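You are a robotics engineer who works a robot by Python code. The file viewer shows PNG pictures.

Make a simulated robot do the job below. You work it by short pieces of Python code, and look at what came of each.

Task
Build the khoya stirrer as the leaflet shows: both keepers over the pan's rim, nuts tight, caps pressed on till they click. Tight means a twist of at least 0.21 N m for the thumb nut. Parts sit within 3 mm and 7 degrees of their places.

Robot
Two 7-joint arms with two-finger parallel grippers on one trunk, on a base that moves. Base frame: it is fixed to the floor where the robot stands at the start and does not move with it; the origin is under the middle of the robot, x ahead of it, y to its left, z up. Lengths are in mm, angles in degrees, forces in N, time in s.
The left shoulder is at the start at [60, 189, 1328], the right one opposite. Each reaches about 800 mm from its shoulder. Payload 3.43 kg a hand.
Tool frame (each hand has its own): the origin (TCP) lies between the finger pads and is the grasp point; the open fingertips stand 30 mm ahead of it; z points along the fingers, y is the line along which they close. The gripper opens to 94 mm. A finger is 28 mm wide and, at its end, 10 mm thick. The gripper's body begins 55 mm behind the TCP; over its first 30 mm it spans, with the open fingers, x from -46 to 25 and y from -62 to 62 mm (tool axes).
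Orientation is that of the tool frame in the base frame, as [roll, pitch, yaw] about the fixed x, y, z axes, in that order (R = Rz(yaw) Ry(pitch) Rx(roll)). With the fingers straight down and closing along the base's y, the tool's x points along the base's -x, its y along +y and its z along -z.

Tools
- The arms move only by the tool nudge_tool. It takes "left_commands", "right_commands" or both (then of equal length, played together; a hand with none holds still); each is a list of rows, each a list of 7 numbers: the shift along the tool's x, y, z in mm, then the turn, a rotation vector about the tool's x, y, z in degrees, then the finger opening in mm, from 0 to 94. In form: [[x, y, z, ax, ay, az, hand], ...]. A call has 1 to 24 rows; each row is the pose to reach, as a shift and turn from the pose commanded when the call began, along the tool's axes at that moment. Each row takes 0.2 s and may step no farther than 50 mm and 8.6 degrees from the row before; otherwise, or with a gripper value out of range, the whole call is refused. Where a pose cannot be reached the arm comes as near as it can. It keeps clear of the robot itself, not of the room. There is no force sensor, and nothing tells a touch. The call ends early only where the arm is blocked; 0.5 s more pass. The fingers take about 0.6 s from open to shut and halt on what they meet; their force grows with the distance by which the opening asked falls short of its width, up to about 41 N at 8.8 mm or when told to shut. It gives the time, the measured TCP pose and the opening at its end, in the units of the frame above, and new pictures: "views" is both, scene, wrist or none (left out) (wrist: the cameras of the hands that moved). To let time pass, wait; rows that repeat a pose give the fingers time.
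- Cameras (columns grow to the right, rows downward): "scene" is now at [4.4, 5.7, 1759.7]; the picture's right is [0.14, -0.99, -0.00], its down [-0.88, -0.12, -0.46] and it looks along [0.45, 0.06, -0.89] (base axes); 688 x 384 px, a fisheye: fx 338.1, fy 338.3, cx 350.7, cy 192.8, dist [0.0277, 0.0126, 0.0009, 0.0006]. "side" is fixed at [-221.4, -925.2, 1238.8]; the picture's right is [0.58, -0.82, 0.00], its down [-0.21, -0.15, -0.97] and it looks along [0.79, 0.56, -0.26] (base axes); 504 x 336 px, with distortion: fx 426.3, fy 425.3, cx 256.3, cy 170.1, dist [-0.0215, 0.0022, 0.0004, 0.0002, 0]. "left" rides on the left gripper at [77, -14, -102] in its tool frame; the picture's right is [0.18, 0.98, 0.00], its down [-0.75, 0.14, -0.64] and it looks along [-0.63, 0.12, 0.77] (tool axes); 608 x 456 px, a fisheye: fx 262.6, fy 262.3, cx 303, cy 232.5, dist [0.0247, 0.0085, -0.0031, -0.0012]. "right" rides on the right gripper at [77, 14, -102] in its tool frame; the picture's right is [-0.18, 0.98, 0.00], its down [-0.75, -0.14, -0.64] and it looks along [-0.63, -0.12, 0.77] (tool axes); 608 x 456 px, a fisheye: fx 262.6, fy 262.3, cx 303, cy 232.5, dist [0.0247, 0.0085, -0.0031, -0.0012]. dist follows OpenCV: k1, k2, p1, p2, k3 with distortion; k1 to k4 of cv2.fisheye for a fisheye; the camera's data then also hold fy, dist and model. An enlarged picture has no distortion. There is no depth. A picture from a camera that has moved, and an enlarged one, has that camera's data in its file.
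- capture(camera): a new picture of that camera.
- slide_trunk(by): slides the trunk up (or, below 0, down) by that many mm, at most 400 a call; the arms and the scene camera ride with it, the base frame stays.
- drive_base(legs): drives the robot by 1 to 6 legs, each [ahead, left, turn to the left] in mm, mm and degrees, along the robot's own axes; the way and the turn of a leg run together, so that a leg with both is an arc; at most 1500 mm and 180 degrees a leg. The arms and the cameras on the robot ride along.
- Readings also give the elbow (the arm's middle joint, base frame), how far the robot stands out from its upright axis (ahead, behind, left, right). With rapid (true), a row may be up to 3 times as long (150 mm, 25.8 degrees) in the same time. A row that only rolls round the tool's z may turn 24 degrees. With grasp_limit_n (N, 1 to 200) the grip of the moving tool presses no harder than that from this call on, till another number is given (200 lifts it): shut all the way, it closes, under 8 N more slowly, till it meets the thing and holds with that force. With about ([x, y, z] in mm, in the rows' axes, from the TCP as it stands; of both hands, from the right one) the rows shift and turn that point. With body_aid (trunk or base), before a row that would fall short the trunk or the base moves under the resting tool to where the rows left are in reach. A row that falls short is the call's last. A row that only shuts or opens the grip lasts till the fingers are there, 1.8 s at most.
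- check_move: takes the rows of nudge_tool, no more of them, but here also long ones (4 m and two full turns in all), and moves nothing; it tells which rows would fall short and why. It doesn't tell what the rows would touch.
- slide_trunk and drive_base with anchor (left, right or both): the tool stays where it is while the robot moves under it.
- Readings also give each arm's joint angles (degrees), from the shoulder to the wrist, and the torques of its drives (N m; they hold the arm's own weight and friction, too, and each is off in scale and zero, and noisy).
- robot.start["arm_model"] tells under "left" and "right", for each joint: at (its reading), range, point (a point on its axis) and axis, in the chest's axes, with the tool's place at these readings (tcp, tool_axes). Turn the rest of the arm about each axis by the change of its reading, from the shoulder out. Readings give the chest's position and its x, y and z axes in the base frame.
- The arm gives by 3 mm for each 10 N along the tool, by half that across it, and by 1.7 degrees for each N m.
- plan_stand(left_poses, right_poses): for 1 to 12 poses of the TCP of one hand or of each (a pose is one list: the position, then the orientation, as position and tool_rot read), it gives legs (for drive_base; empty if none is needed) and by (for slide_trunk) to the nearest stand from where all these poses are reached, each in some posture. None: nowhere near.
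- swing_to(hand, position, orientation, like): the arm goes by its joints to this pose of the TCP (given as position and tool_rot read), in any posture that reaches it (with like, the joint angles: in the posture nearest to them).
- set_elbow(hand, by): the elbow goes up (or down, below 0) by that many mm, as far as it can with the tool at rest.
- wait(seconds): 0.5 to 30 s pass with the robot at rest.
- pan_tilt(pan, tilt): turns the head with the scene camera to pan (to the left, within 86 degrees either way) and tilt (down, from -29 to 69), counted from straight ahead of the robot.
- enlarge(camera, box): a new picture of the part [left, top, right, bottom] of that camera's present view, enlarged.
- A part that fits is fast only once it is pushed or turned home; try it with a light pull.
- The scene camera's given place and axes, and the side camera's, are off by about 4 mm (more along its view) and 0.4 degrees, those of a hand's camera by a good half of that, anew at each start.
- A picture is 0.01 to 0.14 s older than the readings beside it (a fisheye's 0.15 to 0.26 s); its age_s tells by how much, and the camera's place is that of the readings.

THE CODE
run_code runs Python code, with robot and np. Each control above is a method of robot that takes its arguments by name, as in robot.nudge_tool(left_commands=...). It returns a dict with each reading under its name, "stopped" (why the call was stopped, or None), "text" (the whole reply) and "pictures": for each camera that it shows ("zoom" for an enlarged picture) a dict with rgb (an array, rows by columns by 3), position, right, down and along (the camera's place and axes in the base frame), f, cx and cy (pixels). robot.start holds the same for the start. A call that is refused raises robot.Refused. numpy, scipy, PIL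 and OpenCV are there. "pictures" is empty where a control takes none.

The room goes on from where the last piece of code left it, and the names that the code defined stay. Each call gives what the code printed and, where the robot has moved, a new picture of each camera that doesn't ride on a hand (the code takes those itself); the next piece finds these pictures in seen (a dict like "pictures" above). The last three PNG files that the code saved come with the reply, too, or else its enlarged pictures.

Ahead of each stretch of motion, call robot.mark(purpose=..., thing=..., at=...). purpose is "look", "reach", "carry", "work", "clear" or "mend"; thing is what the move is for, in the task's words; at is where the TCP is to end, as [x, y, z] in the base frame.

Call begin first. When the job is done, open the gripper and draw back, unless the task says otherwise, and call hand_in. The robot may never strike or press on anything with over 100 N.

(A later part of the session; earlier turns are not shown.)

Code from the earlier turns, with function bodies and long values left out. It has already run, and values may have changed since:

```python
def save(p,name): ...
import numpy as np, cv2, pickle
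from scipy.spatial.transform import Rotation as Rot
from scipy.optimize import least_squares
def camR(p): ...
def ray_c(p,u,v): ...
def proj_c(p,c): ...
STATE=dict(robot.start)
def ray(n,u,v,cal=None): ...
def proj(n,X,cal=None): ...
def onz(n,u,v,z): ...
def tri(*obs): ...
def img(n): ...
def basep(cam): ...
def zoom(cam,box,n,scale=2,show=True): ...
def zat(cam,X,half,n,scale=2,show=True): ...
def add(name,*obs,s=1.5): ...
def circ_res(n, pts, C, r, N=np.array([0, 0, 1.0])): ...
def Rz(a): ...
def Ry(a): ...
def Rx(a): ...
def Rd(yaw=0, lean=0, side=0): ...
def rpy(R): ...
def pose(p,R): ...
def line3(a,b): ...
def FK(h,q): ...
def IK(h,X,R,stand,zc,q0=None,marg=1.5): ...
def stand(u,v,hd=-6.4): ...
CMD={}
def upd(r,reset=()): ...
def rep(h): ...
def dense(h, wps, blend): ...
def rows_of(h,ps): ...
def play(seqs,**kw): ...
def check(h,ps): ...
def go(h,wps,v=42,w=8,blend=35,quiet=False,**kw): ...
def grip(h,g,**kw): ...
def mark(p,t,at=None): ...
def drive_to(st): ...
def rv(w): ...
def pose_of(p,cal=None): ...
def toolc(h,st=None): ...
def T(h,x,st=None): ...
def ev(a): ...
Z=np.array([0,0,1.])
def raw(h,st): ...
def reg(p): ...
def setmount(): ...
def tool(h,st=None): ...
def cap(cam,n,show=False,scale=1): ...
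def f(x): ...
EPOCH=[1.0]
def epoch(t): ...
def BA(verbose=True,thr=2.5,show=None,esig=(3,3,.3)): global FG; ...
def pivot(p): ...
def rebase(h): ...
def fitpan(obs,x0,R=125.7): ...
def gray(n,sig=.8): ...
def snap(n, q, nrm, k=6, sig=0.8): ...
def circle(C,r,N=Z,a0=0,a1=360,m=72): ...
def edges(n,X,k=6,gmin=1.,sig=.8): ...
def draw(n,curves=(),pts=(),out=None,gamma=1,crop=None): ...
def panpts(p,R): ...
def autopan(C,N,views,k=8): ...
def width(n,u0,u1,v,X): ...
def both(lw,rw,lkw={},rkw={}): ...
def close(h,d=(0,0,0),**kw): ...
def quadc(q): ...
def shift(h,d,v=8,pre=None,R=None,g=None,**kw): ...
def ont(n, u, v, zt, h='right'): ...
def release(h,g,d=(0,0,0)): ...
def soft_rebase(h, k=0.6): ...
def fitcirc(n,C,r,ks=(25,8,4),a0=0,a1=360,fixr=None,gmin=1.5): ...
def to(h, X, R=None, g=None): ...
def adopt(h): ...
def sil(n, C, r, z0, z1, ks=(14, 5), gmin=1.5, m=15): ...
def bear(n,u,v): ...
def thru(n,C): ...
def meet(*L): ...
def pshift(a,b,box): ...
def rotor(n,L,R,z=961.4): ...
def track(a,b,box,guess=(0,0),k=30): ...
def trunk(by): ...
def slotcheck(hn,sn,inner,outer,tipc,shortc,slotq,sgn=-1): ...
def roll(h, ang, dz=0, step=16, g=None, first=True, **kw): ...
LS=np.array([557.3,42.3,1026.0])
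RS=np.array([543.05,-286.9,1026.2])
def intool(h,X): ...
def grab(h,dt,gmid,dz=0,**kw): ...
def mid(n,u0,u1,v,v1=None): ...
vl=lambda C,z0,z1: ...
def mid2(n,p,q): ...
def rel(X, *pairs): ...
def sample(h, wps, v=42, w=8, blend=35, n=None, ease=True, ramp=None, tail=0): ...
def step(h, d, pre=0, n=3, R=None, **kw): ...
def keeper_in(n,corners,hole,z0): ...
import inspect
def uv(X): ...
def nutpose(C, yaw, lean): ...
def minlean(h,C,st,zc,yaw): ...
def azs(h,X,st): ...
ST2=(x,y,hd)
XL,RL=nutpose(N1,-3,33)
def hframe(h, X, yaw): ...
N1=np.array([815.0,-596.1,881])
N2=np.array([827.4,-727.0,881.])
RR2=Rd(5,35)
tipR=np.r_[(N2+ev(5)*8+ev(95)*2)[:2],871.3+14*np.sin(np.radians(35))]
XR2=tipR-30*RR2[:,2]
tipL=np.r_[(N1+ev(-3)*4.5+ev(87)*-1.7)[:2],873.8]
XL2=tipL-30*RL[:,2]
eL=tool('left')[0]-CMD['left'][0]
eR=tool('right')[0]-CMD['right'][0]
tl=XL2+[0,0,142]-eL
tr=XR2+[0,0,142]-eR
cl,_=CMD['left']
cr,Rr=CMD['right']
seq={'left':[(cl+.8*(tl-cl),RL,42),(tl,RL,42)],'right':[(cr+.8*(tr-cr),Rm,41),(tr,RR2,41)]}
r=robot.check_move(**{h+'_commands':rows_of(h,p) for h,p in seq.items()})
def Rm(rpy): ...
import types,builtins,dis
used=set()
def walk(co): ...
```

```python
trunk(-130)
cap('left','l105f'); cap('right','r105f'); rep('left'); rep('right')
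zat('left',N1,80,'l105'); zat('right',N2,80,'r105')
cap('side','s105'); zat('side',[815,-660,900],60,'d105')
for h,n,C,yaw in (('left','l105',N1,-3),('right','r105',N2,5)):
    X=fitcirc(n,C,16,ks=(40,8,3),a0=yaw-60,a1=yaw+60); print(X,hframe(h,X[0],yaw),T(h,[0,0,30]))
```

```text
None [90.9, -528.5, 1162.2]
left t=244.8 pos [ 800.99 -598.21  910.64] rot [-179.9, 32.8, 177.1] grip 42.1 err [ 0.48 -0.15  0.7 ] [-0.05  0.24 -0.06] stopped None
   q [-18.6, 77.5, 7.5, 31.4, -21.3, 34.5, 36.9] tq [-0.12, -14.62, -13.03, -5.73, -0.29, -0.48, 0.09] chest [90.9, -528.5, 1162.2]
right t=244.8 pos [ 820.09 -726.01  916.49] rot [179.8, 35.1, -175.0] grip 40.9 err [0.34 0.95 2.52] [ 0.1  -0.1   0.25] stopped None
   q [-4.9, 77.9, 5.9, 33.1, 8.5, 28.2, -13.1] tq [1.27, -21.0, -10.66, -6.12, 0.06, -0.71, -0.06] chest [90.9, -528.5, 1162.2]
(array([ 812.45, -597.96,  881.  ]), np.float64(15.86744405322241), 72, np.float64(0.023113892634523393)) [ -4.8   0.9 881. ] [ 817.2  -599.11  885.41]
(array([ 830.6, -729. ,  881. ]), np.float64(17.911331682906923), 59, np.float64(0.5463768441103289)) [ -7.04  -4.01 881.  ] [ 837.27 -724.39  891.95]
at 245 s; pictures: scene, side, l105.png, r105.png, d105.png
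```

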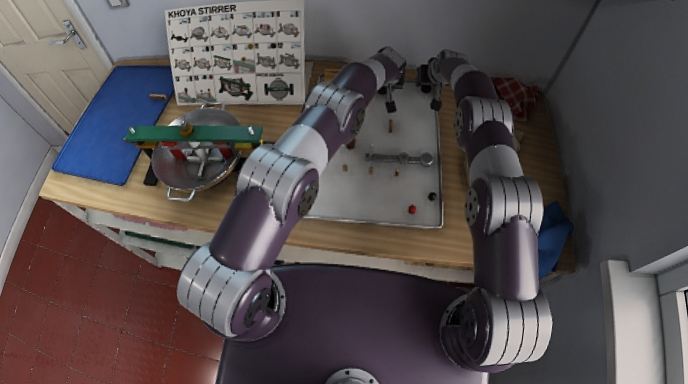

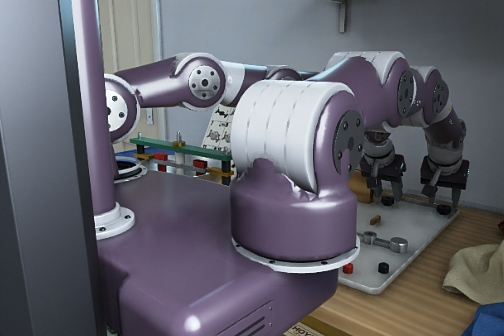

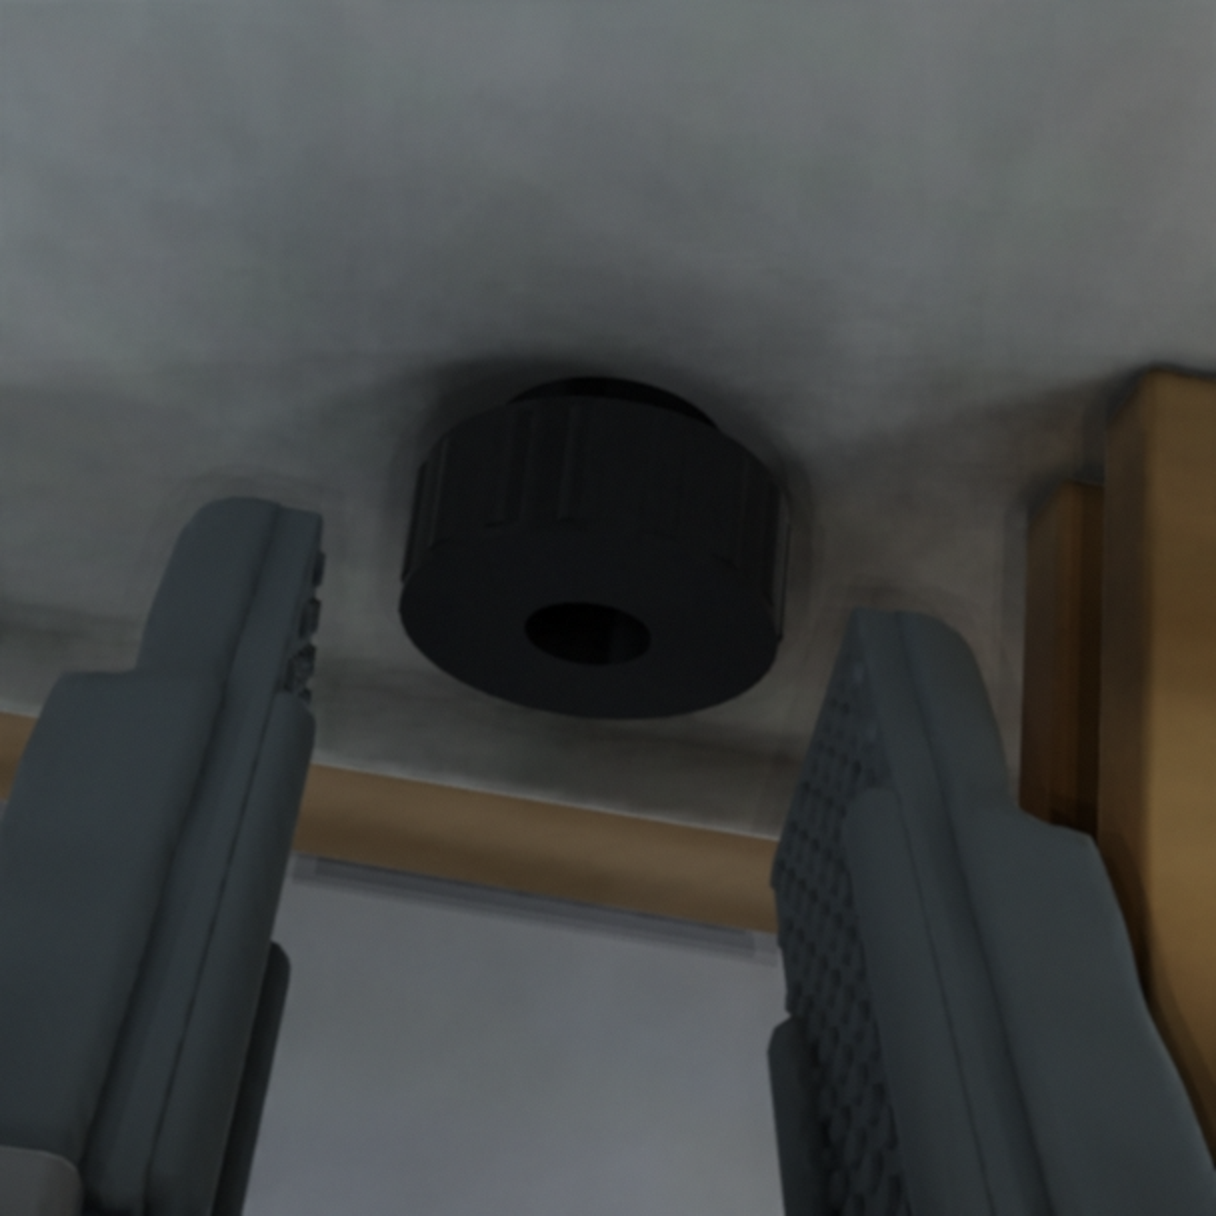

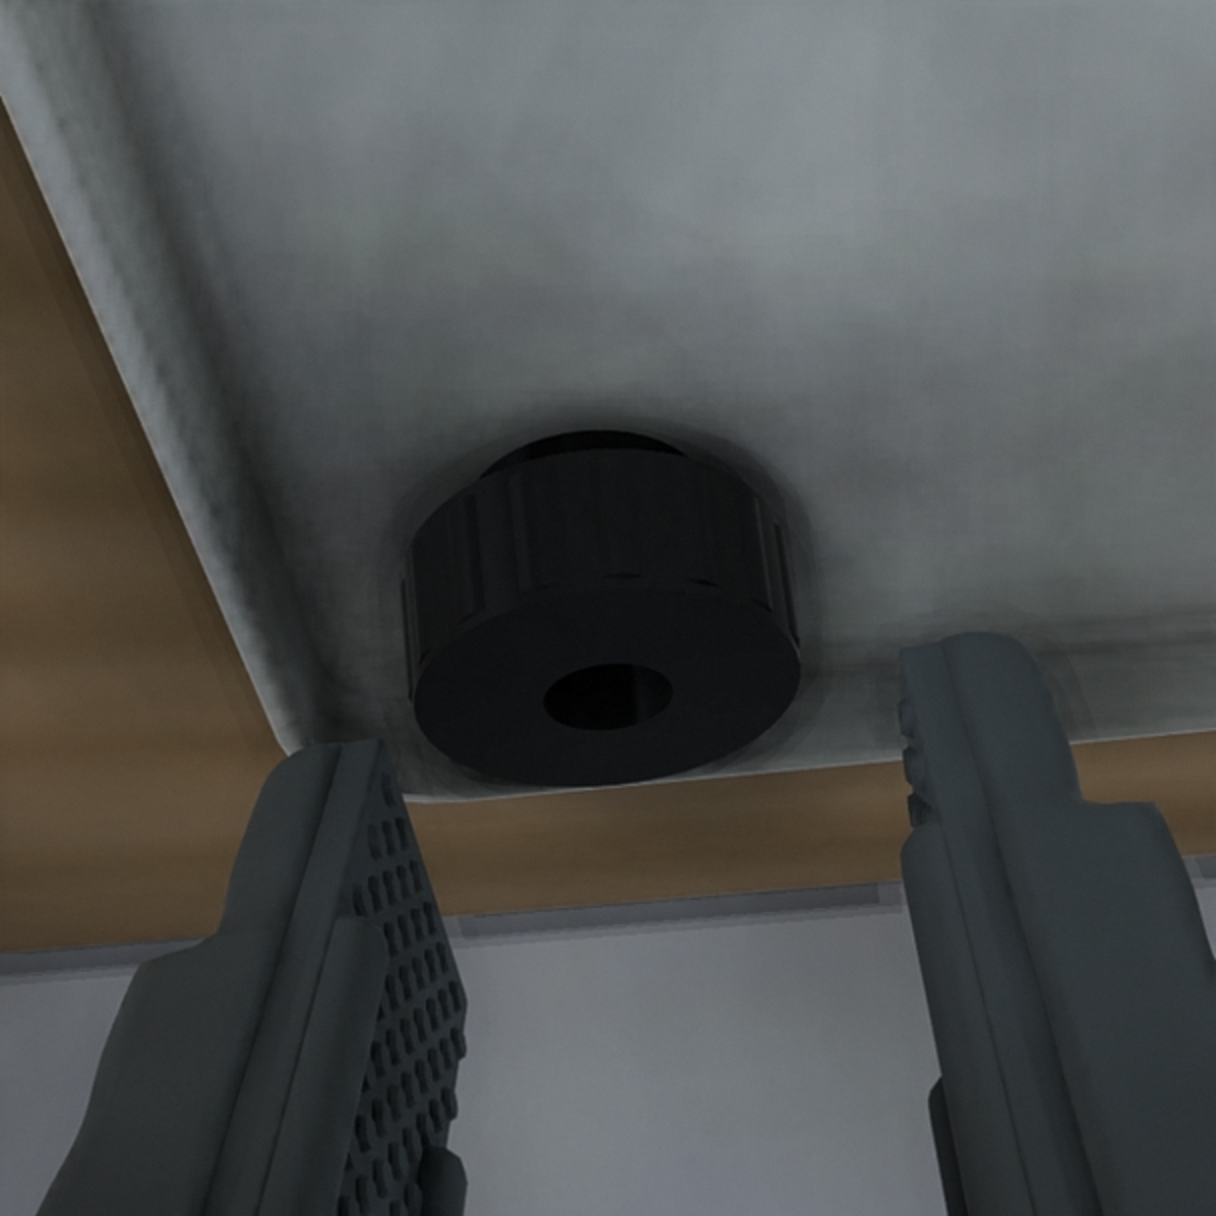

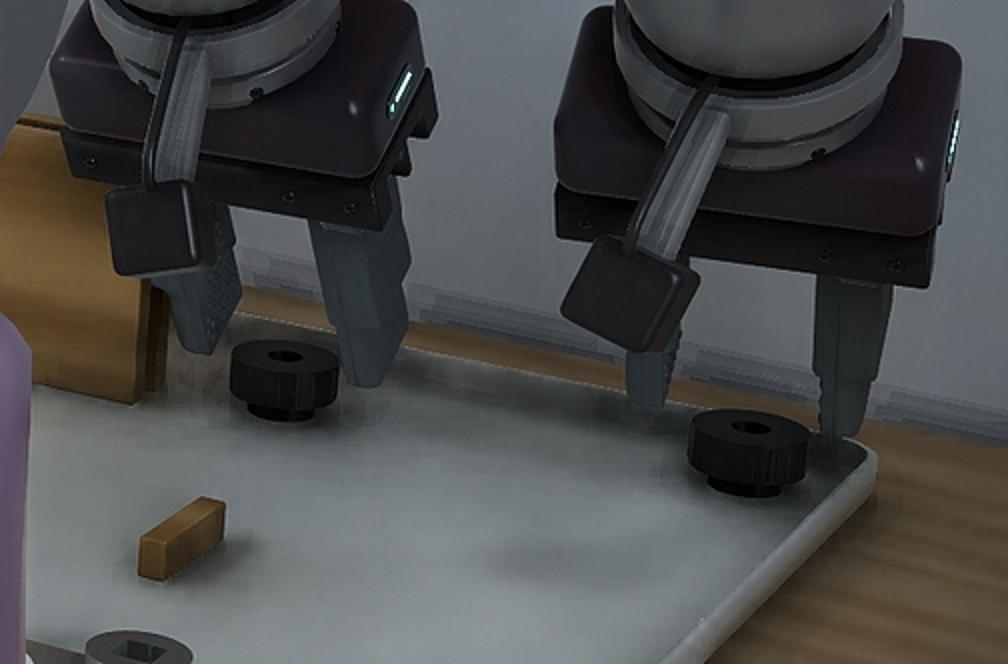

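```python
for h,n,n0,hp,hp0,yaw in (('left','l105','l103',(588,633),(577,648),-3),('right','r105','r103',(608,696),(645,609),5)):
    for z in (880,881,882):
        X=onz(n,*hp,z); f=fitcirc(n,X,16,ks=(8,4,3),a0=yaw-85,a1=yaw-35); g=fitcirc(n,X,5.2,ks=(8,4,3)); f=fitcirc(n,X,16,ks=(6,4,3),a0=yaw-100,a1=yaw+100)
        print(h,z,hframe(h,X,yaw),'disc',hframe(h,f[0],yaw),f[1:],'hole',g[1])
print(hframe('right',onz('r105',235,500,873),5),hframe('right',onz('r105',255,640,873),5),hframe('right',onz('r105',210,500,873),5))
```

```text
left 880 [ -3.2    1.09 880.  ] disc [ -3.03   1.08 880.  ] (np.float64(16.15362584238952), 72, np.float64(0.2288415238066338)) hole 5.413140795221206
left 881 [ -5.04   0.91 881.  ] disc [ -4.88   0.89 881.  ] (np.float64(15.933417991053473), 72, np.float64(0.23974468184978093)) hole 5.339726386061741
left 882 [ -6.89   0.72 882.  ] disc [ -6.73   0.71 882.  ] (np.float64(15.714841065050834), 72, np.float64(0.247469411440927)) hole 5.266370387208334
right 880 [ -4.13  -3.24 880.  ] disc [ -3.86  -3.31 880.  ] (np.float64(16.520982760150883), 69, np.float64(0.23660015016841218)) hole 5.550024421646123
right 881 [ -5.9   -3.03 881.  ] disc [ -5.63  -3.09 881.  ] (np.float64(16.29808447174448), 69, np.float64(0.23413604722401138)) hole 5.476204664434324
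right 882 [ -7.67  -2.81 882.  ] disc [ -7.4   -2.87 882.  ] (np.float64(16.078385404303965), 69, np.float64(0.24352090759153944)) hole 5.402486866801074
[-29.28 -26.23 873.  ] [-11.01 -31.76 873.  ] [-29.81 -27.95 873.  ]
at 245 s; pictures: none, as the robot has not moved
```

```python
cl,R1=CMD['left']; cr,R2=CMD['right']
dl=ev(87)*0.5+[0,0,-12]; dr_=np.array([0,0,-13.3])
seq={'left':[(cl+.6*dl,R1,42),(cl+dl,R1,38),(cl+dl,R1,38),(cl+dl,R1,0)],'right':[(cr+.6*dr_,R2,41),(cr+dr_,R2,41),(cr+dr_,R2,41),(cr+dr_,R2,0)]}
seq={h:[p[0],p[1],p[3]] for h,p in seq.items()}
r=robot.check_move(**{h+'_commands':rows_of(h,p) for h,p in seq.items()}); print(r['text'])
if 'every row' in r['text']:
    mark('reach','thumb nuts',cr+dr_)
    play(seq)
    cap('left','l106f'); cap('right','r106f'); rep('left'); rep('right')
    zat('left',N1,80,'l106'); zat('right',N2,80,'r106')
    cap('side','s106'); zat('side',[815,-660,900],60,'d106')
```

```text
every row is in reach
left t=246.6 pos [ 801.64 -597.82  900.27] rot [-179.9, 33.2, 177.2] grip 29.6 err [ 1.11 -0.26  2.34] [ 0.15 -0.24  0.  ] stopped None
   q [-18.6, 79.6, 7.2, 30.1, -22.0, 33.8, 37.6] tq [0.07, -14.97, -13.02, -5.74, -0.27, -0.49, 0.1] chest [89.9, -526.8, 1161.4]
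right t=246.6 pos [ 818.24 -728.49  905.2 ] rot [-179.7, 35.4, -175.2] grip 29.3 err [-1.5  -1.54  4.53] [-0.22 -0.38 -0.29] stopped None
   q [-5.0, 79.8, 5.6, 32.1, 7.2, 27.4, -11.6] tq [-0.67, -15.96, -7.07, -3.45, 0.31, 0.26, -0.01] chest [89.9, -526.8, 1161.4]
at 247 s; pictures: scene, side, l106.png, r106.png, d106.png
```

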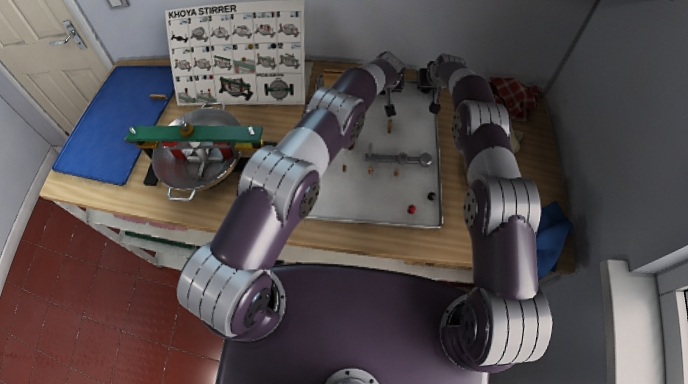

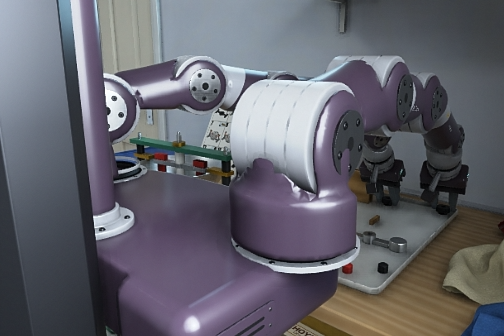

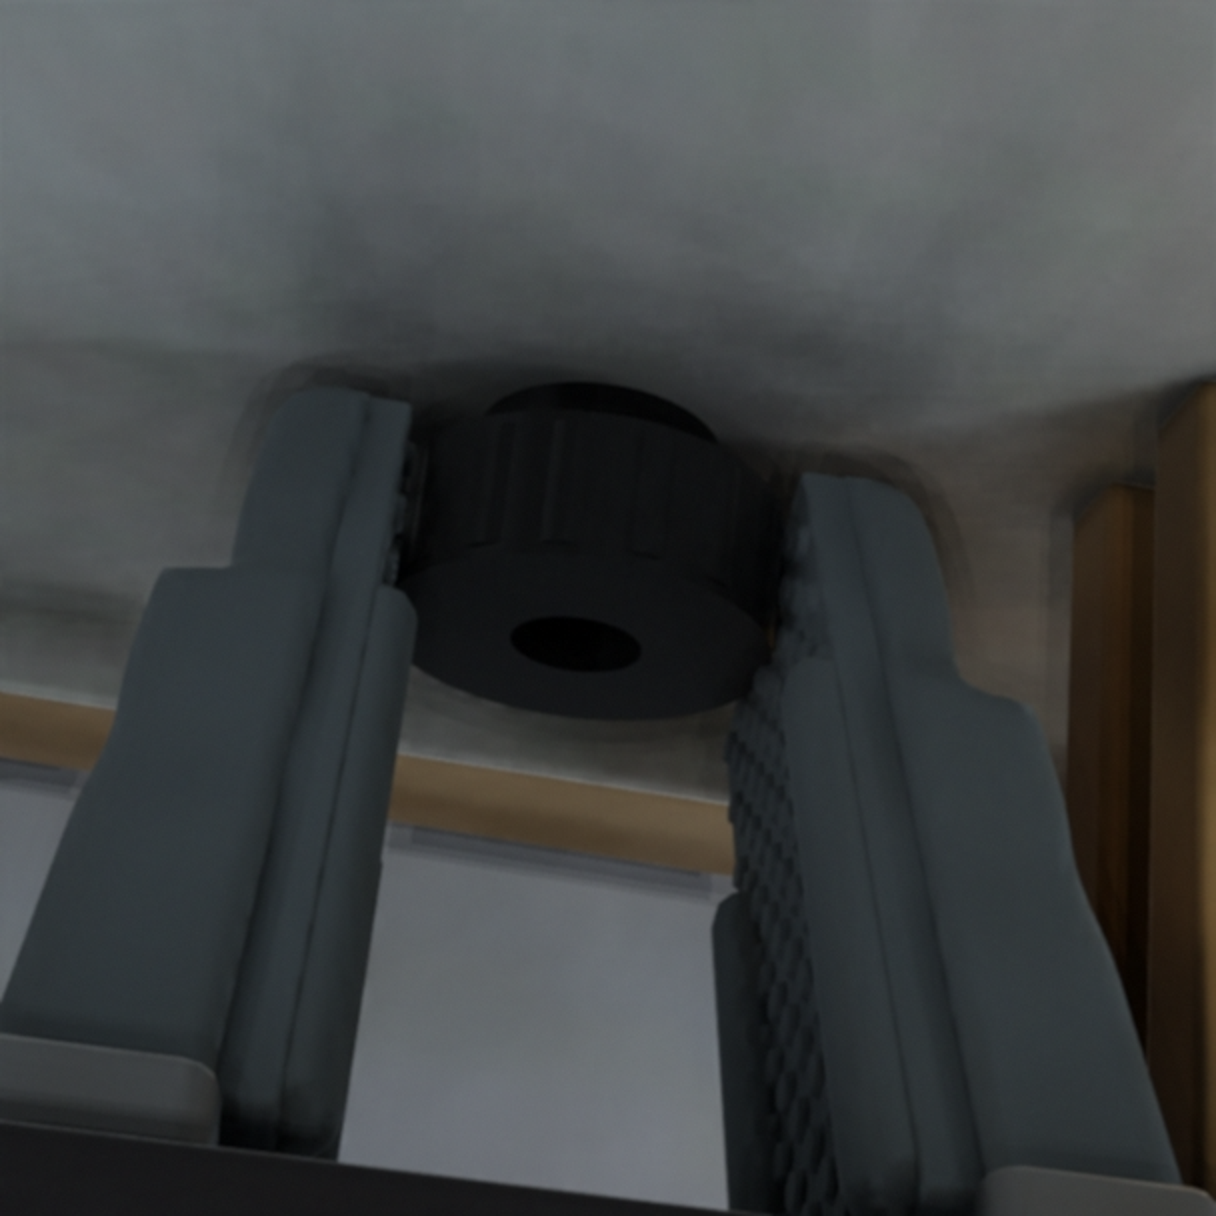

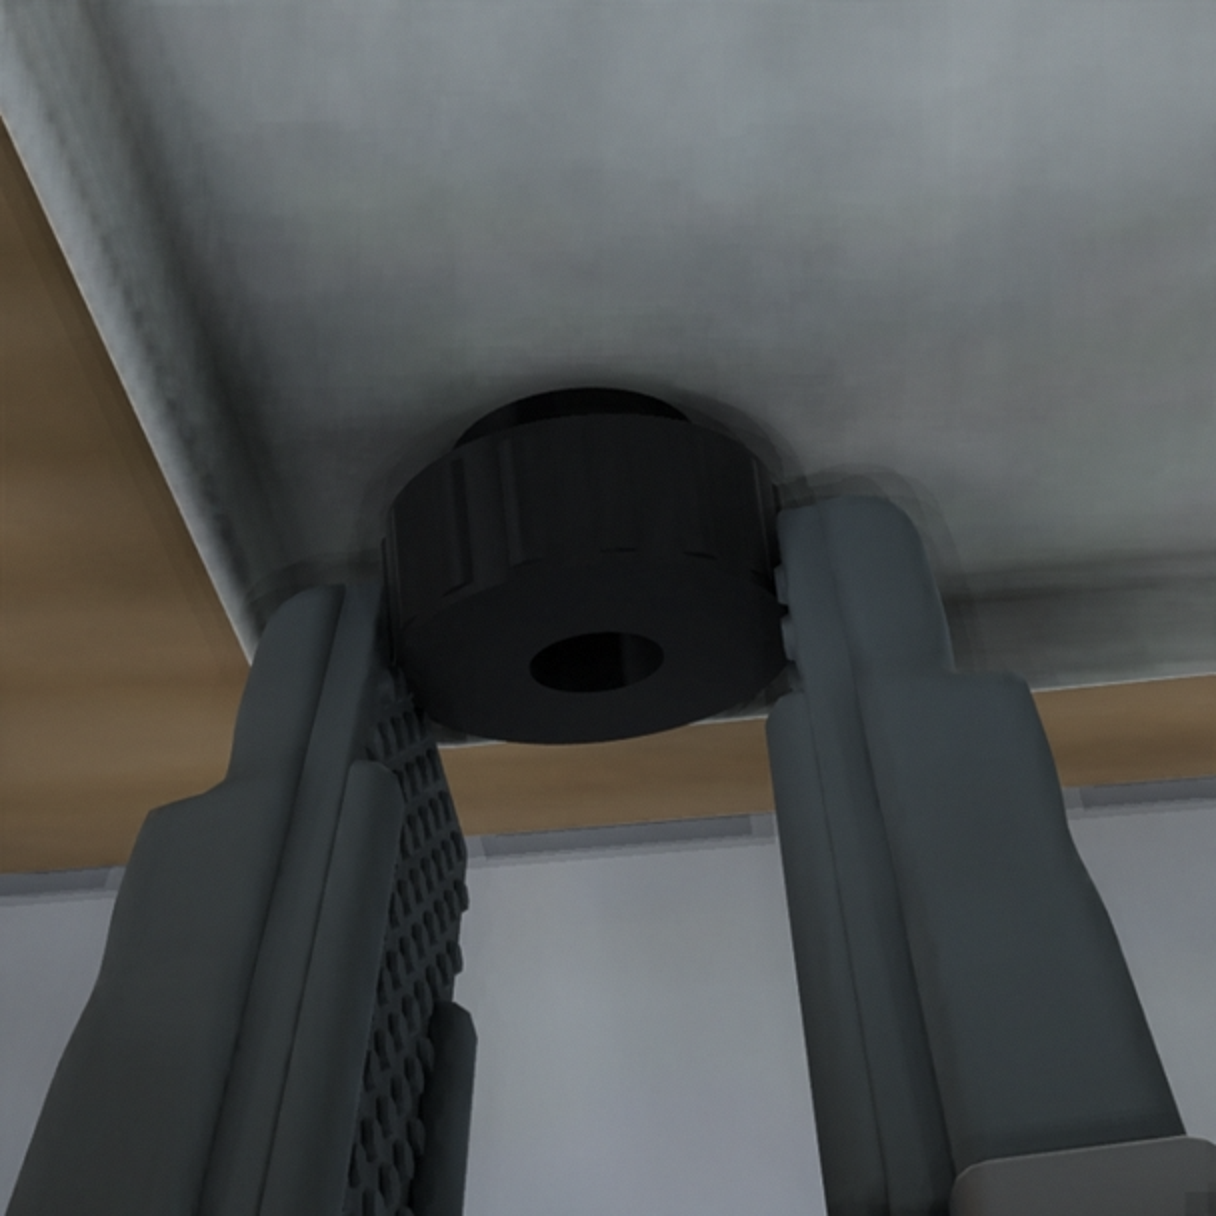

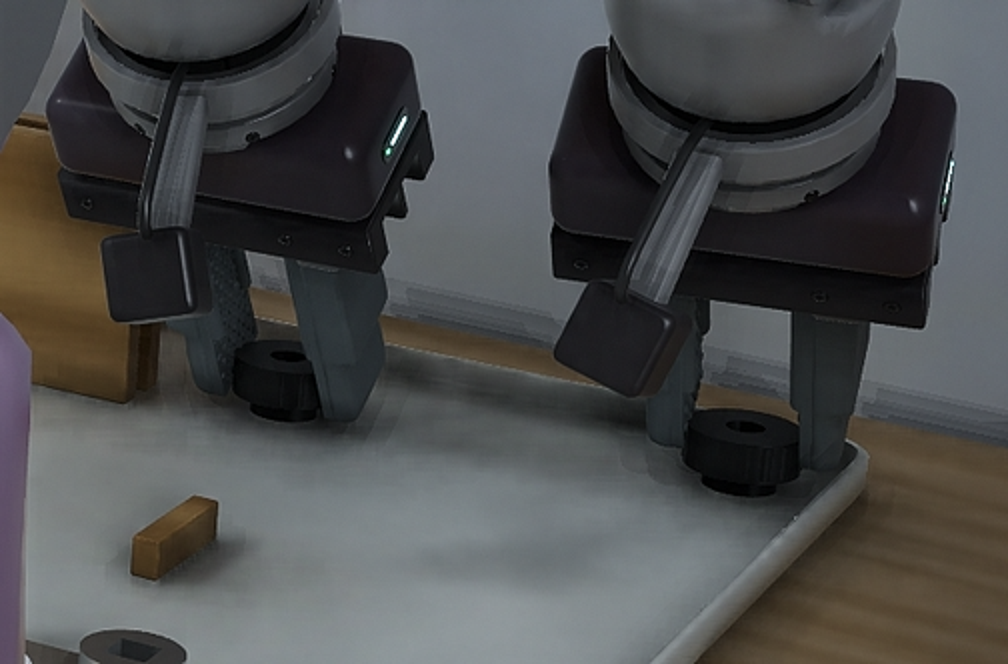

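```python
UPN={h:tool(h)[1].T@Z for h in ('left','right')}
mark('carry','thumb nuts',RS+[0,0,75])
trunk(128)
cap('left','l107f'); cap('right','r107f'); rep('left'); rep('right')
zat('left',T('left',[0,0,22]),60,'l107'); zat('right',T('right',[0,0,22]),60,'r107')
cap('side','s107'); zat('side',[815,-660,1015],60,'d107')
```

```text
None [92.1, -527.1, 1283.9]
left t=248.9 pos [ 802.58 -596.74 1026.12] rot [179.9, 33.2, 177.2] grip 29.6 err [2.05 0.82 0.18] [ 0.19 -0.16  0.03] stopped None
   q [-18.6, 78.7, 6.1, 32.5, -22.3, 33.4, 37.9] tq [-0.1, -14.74, -13.1, -6.0, -0.4, -0.61, 0.13] chest [92.1, -527.1, 1283.9]
right t=248.9 pos [ 817.62 -727.68 1029.27] rot [180.0, 34.9, -175.3] grip 29.3 err [-2.12 -0.73  0.6 ] [-0.11  0.1  -0.19] stopped None
   q [-5.0, 80.3, 2.4, 35.5, 7.7, 27.2, -12.0] tq [0.68, -21.39, -10.14, -5.94, -0.03, -0.89, 0.01] chest [92.1, -527.1, 1283.9]
at 249 s; pictures: scene, side, l107.png, r107.png, d107.png
```

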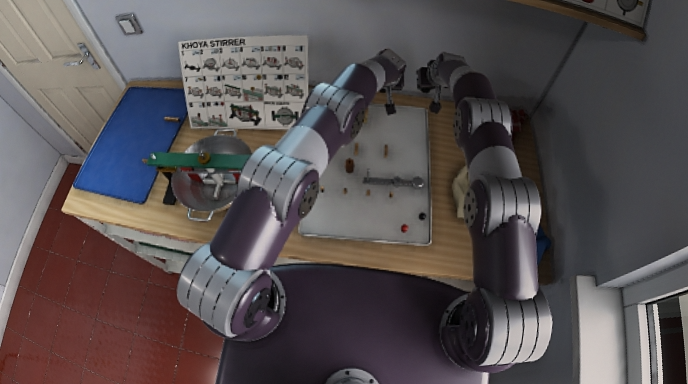

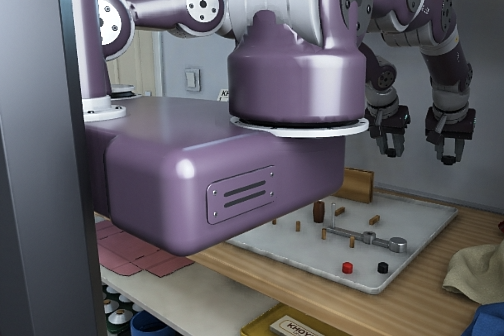

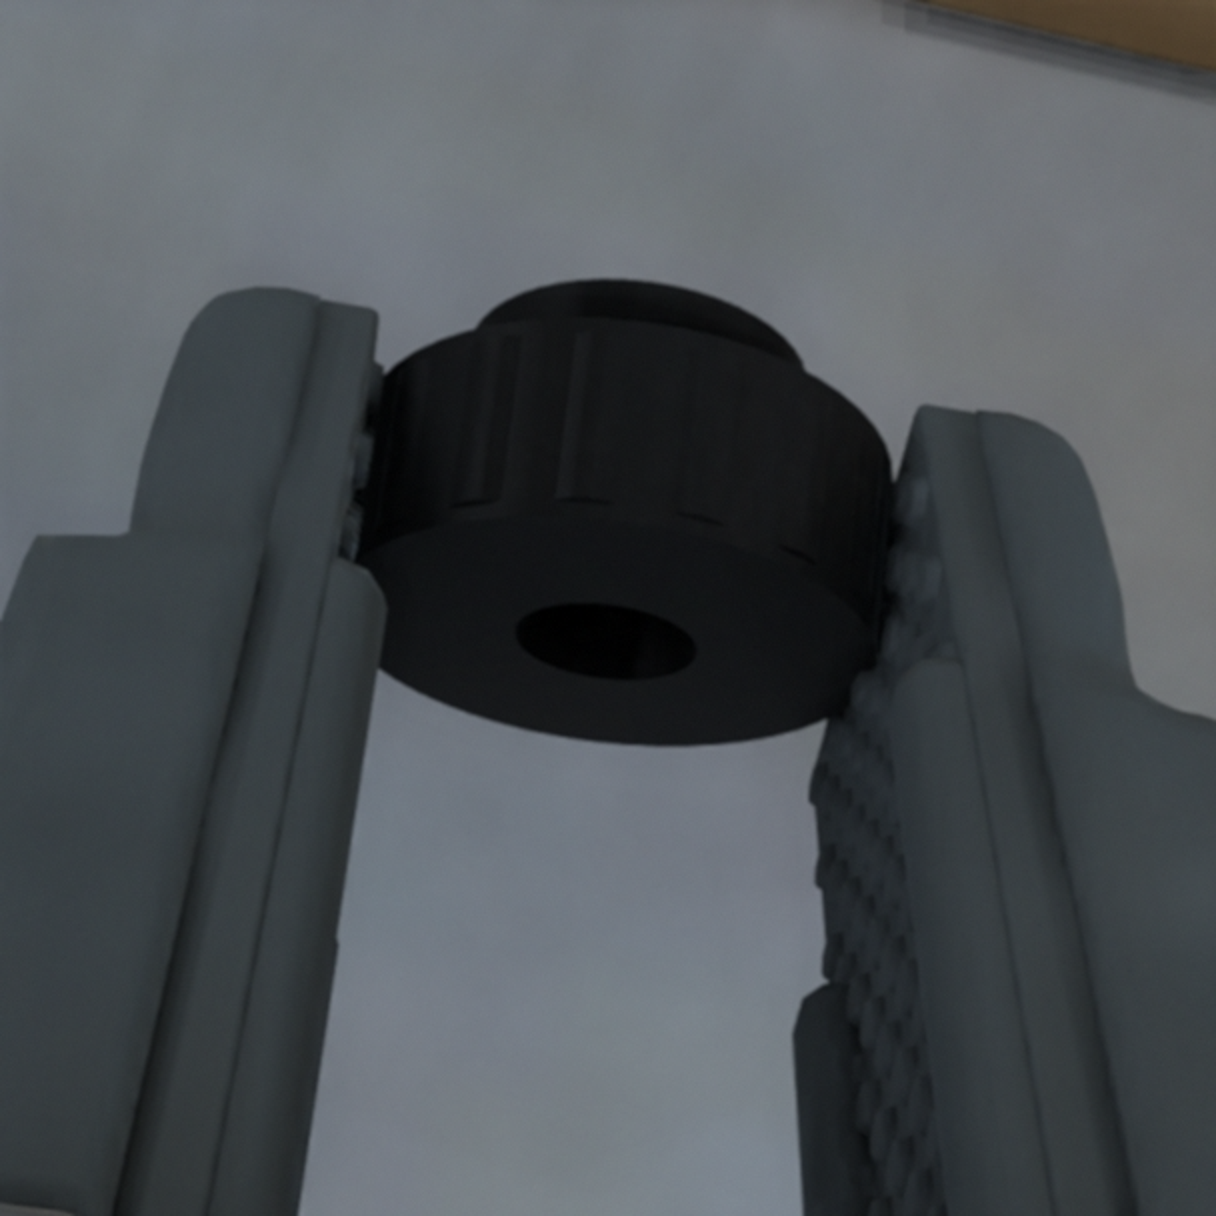

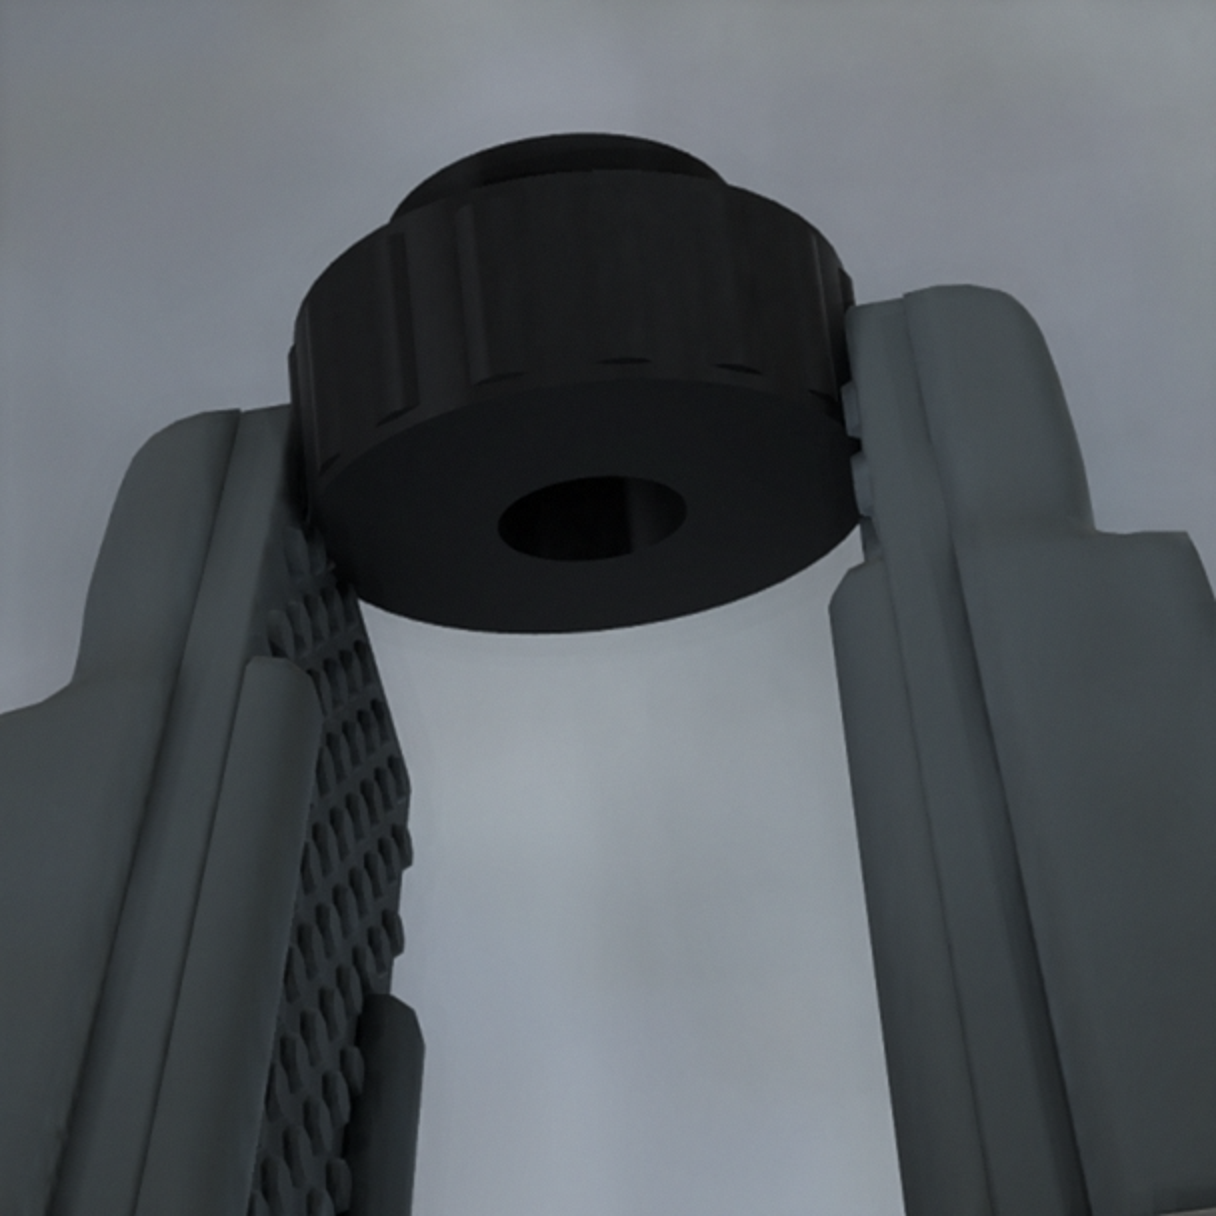

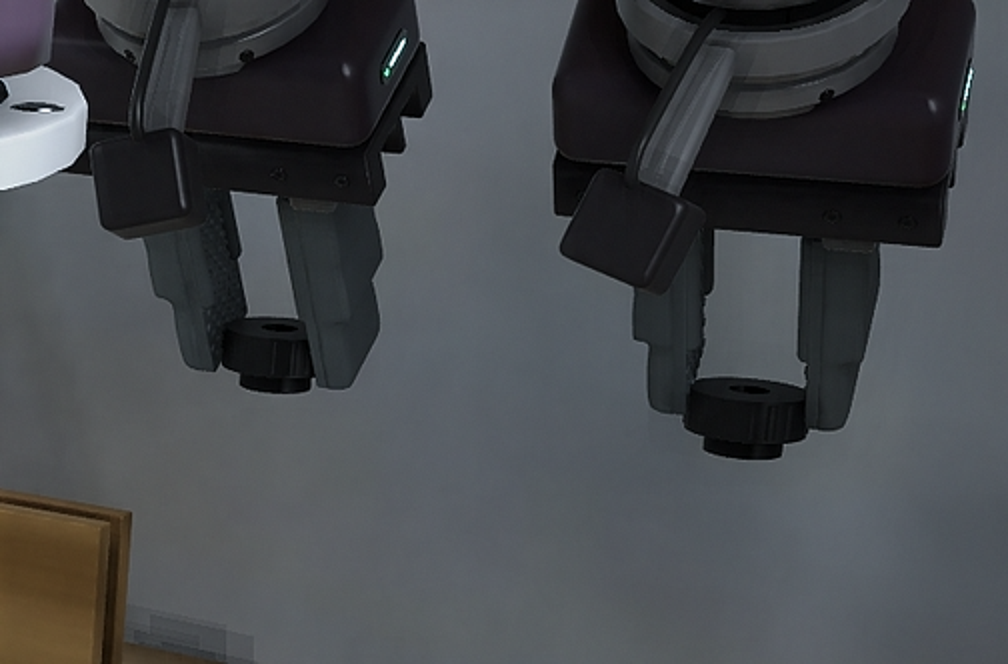

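```python
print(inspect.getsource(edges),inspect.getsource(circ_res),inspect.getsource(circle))
NUT={}
def fitnut(h,n,hp,yaw,z0):
    C=onz(n,*hp,z0); x=np.r_[C,0,0,13,18.5,11]
    def circs(x):
        nn=rv([x[3],x[4],0])@Z; C=x[:3]
        return [(C,5.37,nn,0,360),(C,16,nn,yaw-40,yaw+40),(C-nn*x[5],16,nn,yaw+180-70,yaw+180+70),(C-nn*x[6],x[7],nn,yaw+180-50,yaw+180+50)]
    for k in (30,12,5):
        E=[edges(n,circle(c_,r_,Z,a0,a1),k,.3) for c_,r_,nn,a0,a1 in circs(x)]
        def f(x):
            out=[]
            for e_,(c_,r_,nn,a0,a1) in zip(E,circs(x)):
                from scipy.spatial import cKDTree
                aa=np.radians(np.linspace(0,360,721)); e1=np.cross([0,1,0],nn); e1/=np.linalg.norm(e1); e2=np.cross(nn,e1)
                q=np.array([proj(n,p_) for p_ in c_+r_*(np.outer(np.cos(aa),e1)+np.outer(np.sin(aa),e2))]) if False else proj(n,c_+r_*(np.outer(np.cos(aa),e1)+np.outer(np.sin(aa),e2)))
                q=np.array(q); q=q if q.shape[1]==2 else q.T
                d_,i_=cKDTree(q[:-1]).query(e_); t_=q[i_+1]-q[i_]; t_/=np.linalg.norm(t_,axis=1)[:,None]
                out.append((e_-q[i_])[:,0]*t_[:,1]-(e_-q[i_])[:,1]*t_[:,0])
            return np.concatenate(out)
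        s=least_squares(f,x,loss='cauchy',diff_step=None); x=s.x
    print(h,x,np.median(np.abs(s.fun)),[len(e_) for e_ in E])
    o,R=tool(h); NUT[h]=(R.T@(x[:3]-o),R.T@(rv([x[3],x[4],0])@Z)); print(NUT[h],UPN[h])
    return x
xl=fitnut('left','l107',(606,641),-3,1006.6); xr=fitnut('right','r107',(592,518),5,1006.4)
```

```text
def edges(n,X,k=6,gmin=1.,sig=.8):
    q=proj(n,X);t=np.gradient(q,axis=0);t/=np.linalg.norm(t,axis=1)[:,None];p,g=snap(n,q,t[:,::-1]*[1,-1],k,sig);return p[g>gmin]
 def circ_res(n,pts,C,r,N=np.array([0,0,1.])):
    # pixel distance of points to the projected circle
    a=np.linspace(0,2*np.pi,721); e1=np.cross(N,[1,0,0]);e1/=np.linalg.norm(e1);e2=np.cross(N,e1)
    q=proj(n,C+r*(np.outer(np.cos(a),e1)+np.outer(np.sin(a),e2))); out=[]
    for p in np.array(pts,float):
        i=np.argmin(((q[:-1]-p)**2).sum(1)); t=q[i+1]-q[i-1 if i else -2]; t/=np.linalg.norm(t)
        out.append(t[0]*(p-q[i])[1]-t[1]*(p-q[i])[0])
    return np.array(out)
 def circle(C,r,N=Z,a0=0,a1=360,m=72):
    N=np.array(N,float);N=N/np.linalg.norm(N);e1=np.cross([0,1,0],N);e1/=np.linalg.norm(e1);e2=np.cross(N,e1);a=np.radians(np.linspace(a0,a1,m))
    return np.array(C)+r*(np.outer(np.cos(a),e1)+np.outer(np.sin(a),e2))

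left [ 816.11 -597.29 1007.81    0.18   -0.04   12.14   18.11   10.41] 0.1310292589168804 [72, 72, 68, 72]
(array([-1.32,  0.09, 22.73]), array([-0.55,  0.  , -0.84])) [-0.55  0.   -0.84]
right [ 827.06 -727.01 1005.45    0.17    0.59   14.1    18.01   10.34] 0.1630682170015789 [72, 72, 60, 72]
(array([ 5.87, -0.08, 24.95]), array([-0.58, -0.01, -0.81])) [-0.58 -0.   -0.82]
at 249 s; pictures: none, as the robot has not moved
```

```python
NH=18.05
RN={'left':Rd(-40,33.2),'right':Rd(-40,35.2)}
def nut_tcp(h,S,zb,R=None):
    R=RN[h] if R is None else R
    return np.r_[S[:2],zb+NH]-R@NUT[h][0]
ST3=stand(140,-120); STUD={'left':LS,'right':RS}
x,y,hd=STATE['robot x, y, heading']; Rb_=Rz(hd-ST3[2])
seq={}
for h in ('left','right'):
    X=nut_tcp(h,STUD[h],1070); print(h,X,IK(h,X,RN[h],ST3,1288),IK(h,nut_tcp(h,STUD[h],1010),RN[h],ST3,1288))
    Xn=Rb_@(X-[ST3[0],ST3[1],0])+[x,y,0]; soft_rebase(h)
    c,R=CMD[h]
    seq[h]=[(c+(Xn-c)*[.3,.2,.8],rv(.25*Rot.from_matrix(Rb_@RN[h]@R.T).as_rotvec(degrees=True))@R,0),(Xn,Rb_@RN[h],0)]
pl=sample('left',seq['left'],v=40); pr=sample('right',seq['right'],v=40,n=len(pl)); print(len(pl),len(pr))
r=robot.check_move(left_commands=rows_of('left',pl),right_commands=rows_of('right',pr)); print(r['text'])
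if 'every row' in r['text']:
    mark('carry','thumb nuts',nut_tcp('right',RS,1070))
    play({'left':pl,'right':pr}); rep('left'); rep('right')
    print(T('left',NUT['left'][0]),T('right',NUT['right'][0]),STATE['stands out'])
```

```text
left [ 546.86   50.94 1106.35] (np.float64(1.8889947209048524e-08), array([ 22.72,  27.83,   6.31, 137.45, -68.61, -29.19,  14.33])) (np.float64(2.4402356252073917e-07), array([ 22.75,  11.32,  53.55, 106.21, -69.48, -29.02,  15.29]))
right [ 535.76 -280.68 1111.82] (np.float64(2.0132351814035932e-07), array([-29.84,  30.22,   6.89, 127.89, -94.15,  31.02, 153.42])) (np.float64(3.0687347957270075e-07), array([-29.89,  15.08,  52.42,  96.97,  86.74, -31.01, -27.57]))
12 12
every row is in reach
left t=252.5 pos [ 507.19 -338.05 1105.55] rot [-179.9, 33.4, 140.1] grip 29.6 err [-0.04  0.99 -0.8 ] [-0.11 -0.14 -0.04] stopped None
   q [24.3, 21.3, 17.8, 131.1, -72.4, -29.2, 17.2] tq [-0.06, -7.35, -7.41, -2.66, 0.09, -0.73, 0.08] chest [87.7, -526.4, 1290.5]
right t=252.5 pos [ 496.12 -670.77 1111.56] rot [-180.0, 35.1, 140.0] grip 29.3 err [ 0.57 -0.14 -0.26] [-0.01  0.24  0.29] stopped None
   q [-30.7, -14.3, 79.4, 79.0, -62.0, 35.8, 116.0] tq [1.21, -9.32, -8.75, -4.23, -0.5, 0.09, 0.01] chest [87.7, -526.4, 1290.5]
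[ 517.66 -346.75 1087.29] [ 503.34 -676.97 1087.76] [460.0, 246.0, 357.0, 282.0]
at 253 s; pictures: scene, side
```

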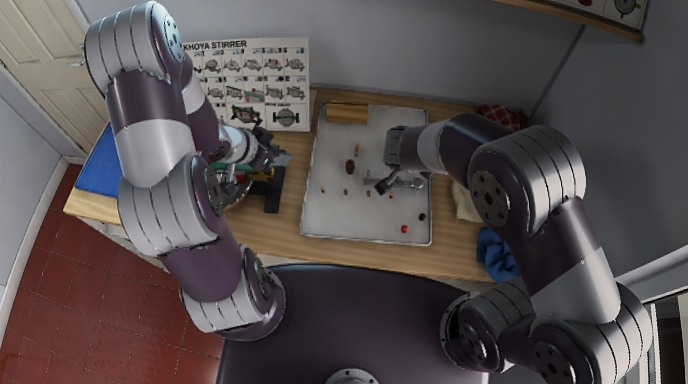

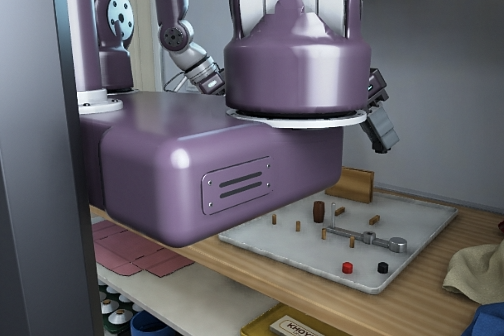

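```python
drive_to(ST3); EPOCH.append(STATE['time'])
x,y,hd=STATE['robot x, y, heading']; STd=(x,y,hd); print(uv([x,y,0]),hd)
cap('left','l108f',True,2); cap('right','r108f',True,2)
print(T('left',NUT['left'][0]),T('right',NUT['right'][0]))
cap('side','s108'); zat('side',[550,-122,1050],75,'d108')
```

```text
time: 255.5
left_position: [547.9, 51.0, 1106.3]
left_tool_rot: [-179.8, 33.4, 140.1]
left_grip_width: 29.6
left_joint angles: [24.2, 21.3, 17.9, 131.1, -72.2, -29.2, 17.0]
left_joint torques: [-0.21, -7.14, -7.67, -2.52, -0.04, -0.72, 0.11]
left_elbow: [385.7, 96.4, 1537.4]
right_position: [537.7, -282.4, 1112.2]
right_tool_rot: [-179.9, 35.1, 140.0]
right_grip_width: 29.3
right_joint angles: [-30.7, -14.3, 79.4, 79.0, -62.0, 35.9, 116.0]
right_joint torques: [1.49, -9.15, -8.86, -4.39, -0.39, 0.21, -0.05]
right_elbow: [278.6, -284.3, 1478.6]
trunk travel left (down, up): [-862.0, 128.0]
robot x, y, heading: [129.7, -139.9, -7.1]
stands out: [460.0, 246.0, 358.0, 281.0]
chest position: [129.7, -137.3, 1290.6]
chest axes: [[0.9932, -0.1161, -0.0011], [0.1161, 0.9932, -0.0016], [0.0013, 0.0015, 1.0]]
head pan, tilt: [7.8, 62.9]
[ 144.49 -124.57    0.  ] -7.1
[ 558.64   42.19 1087.22] [ 543.48 -288.34 1088.49]
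at 256 s; pictures: scene, side, l108f.png, r108f.png, d108.png
```

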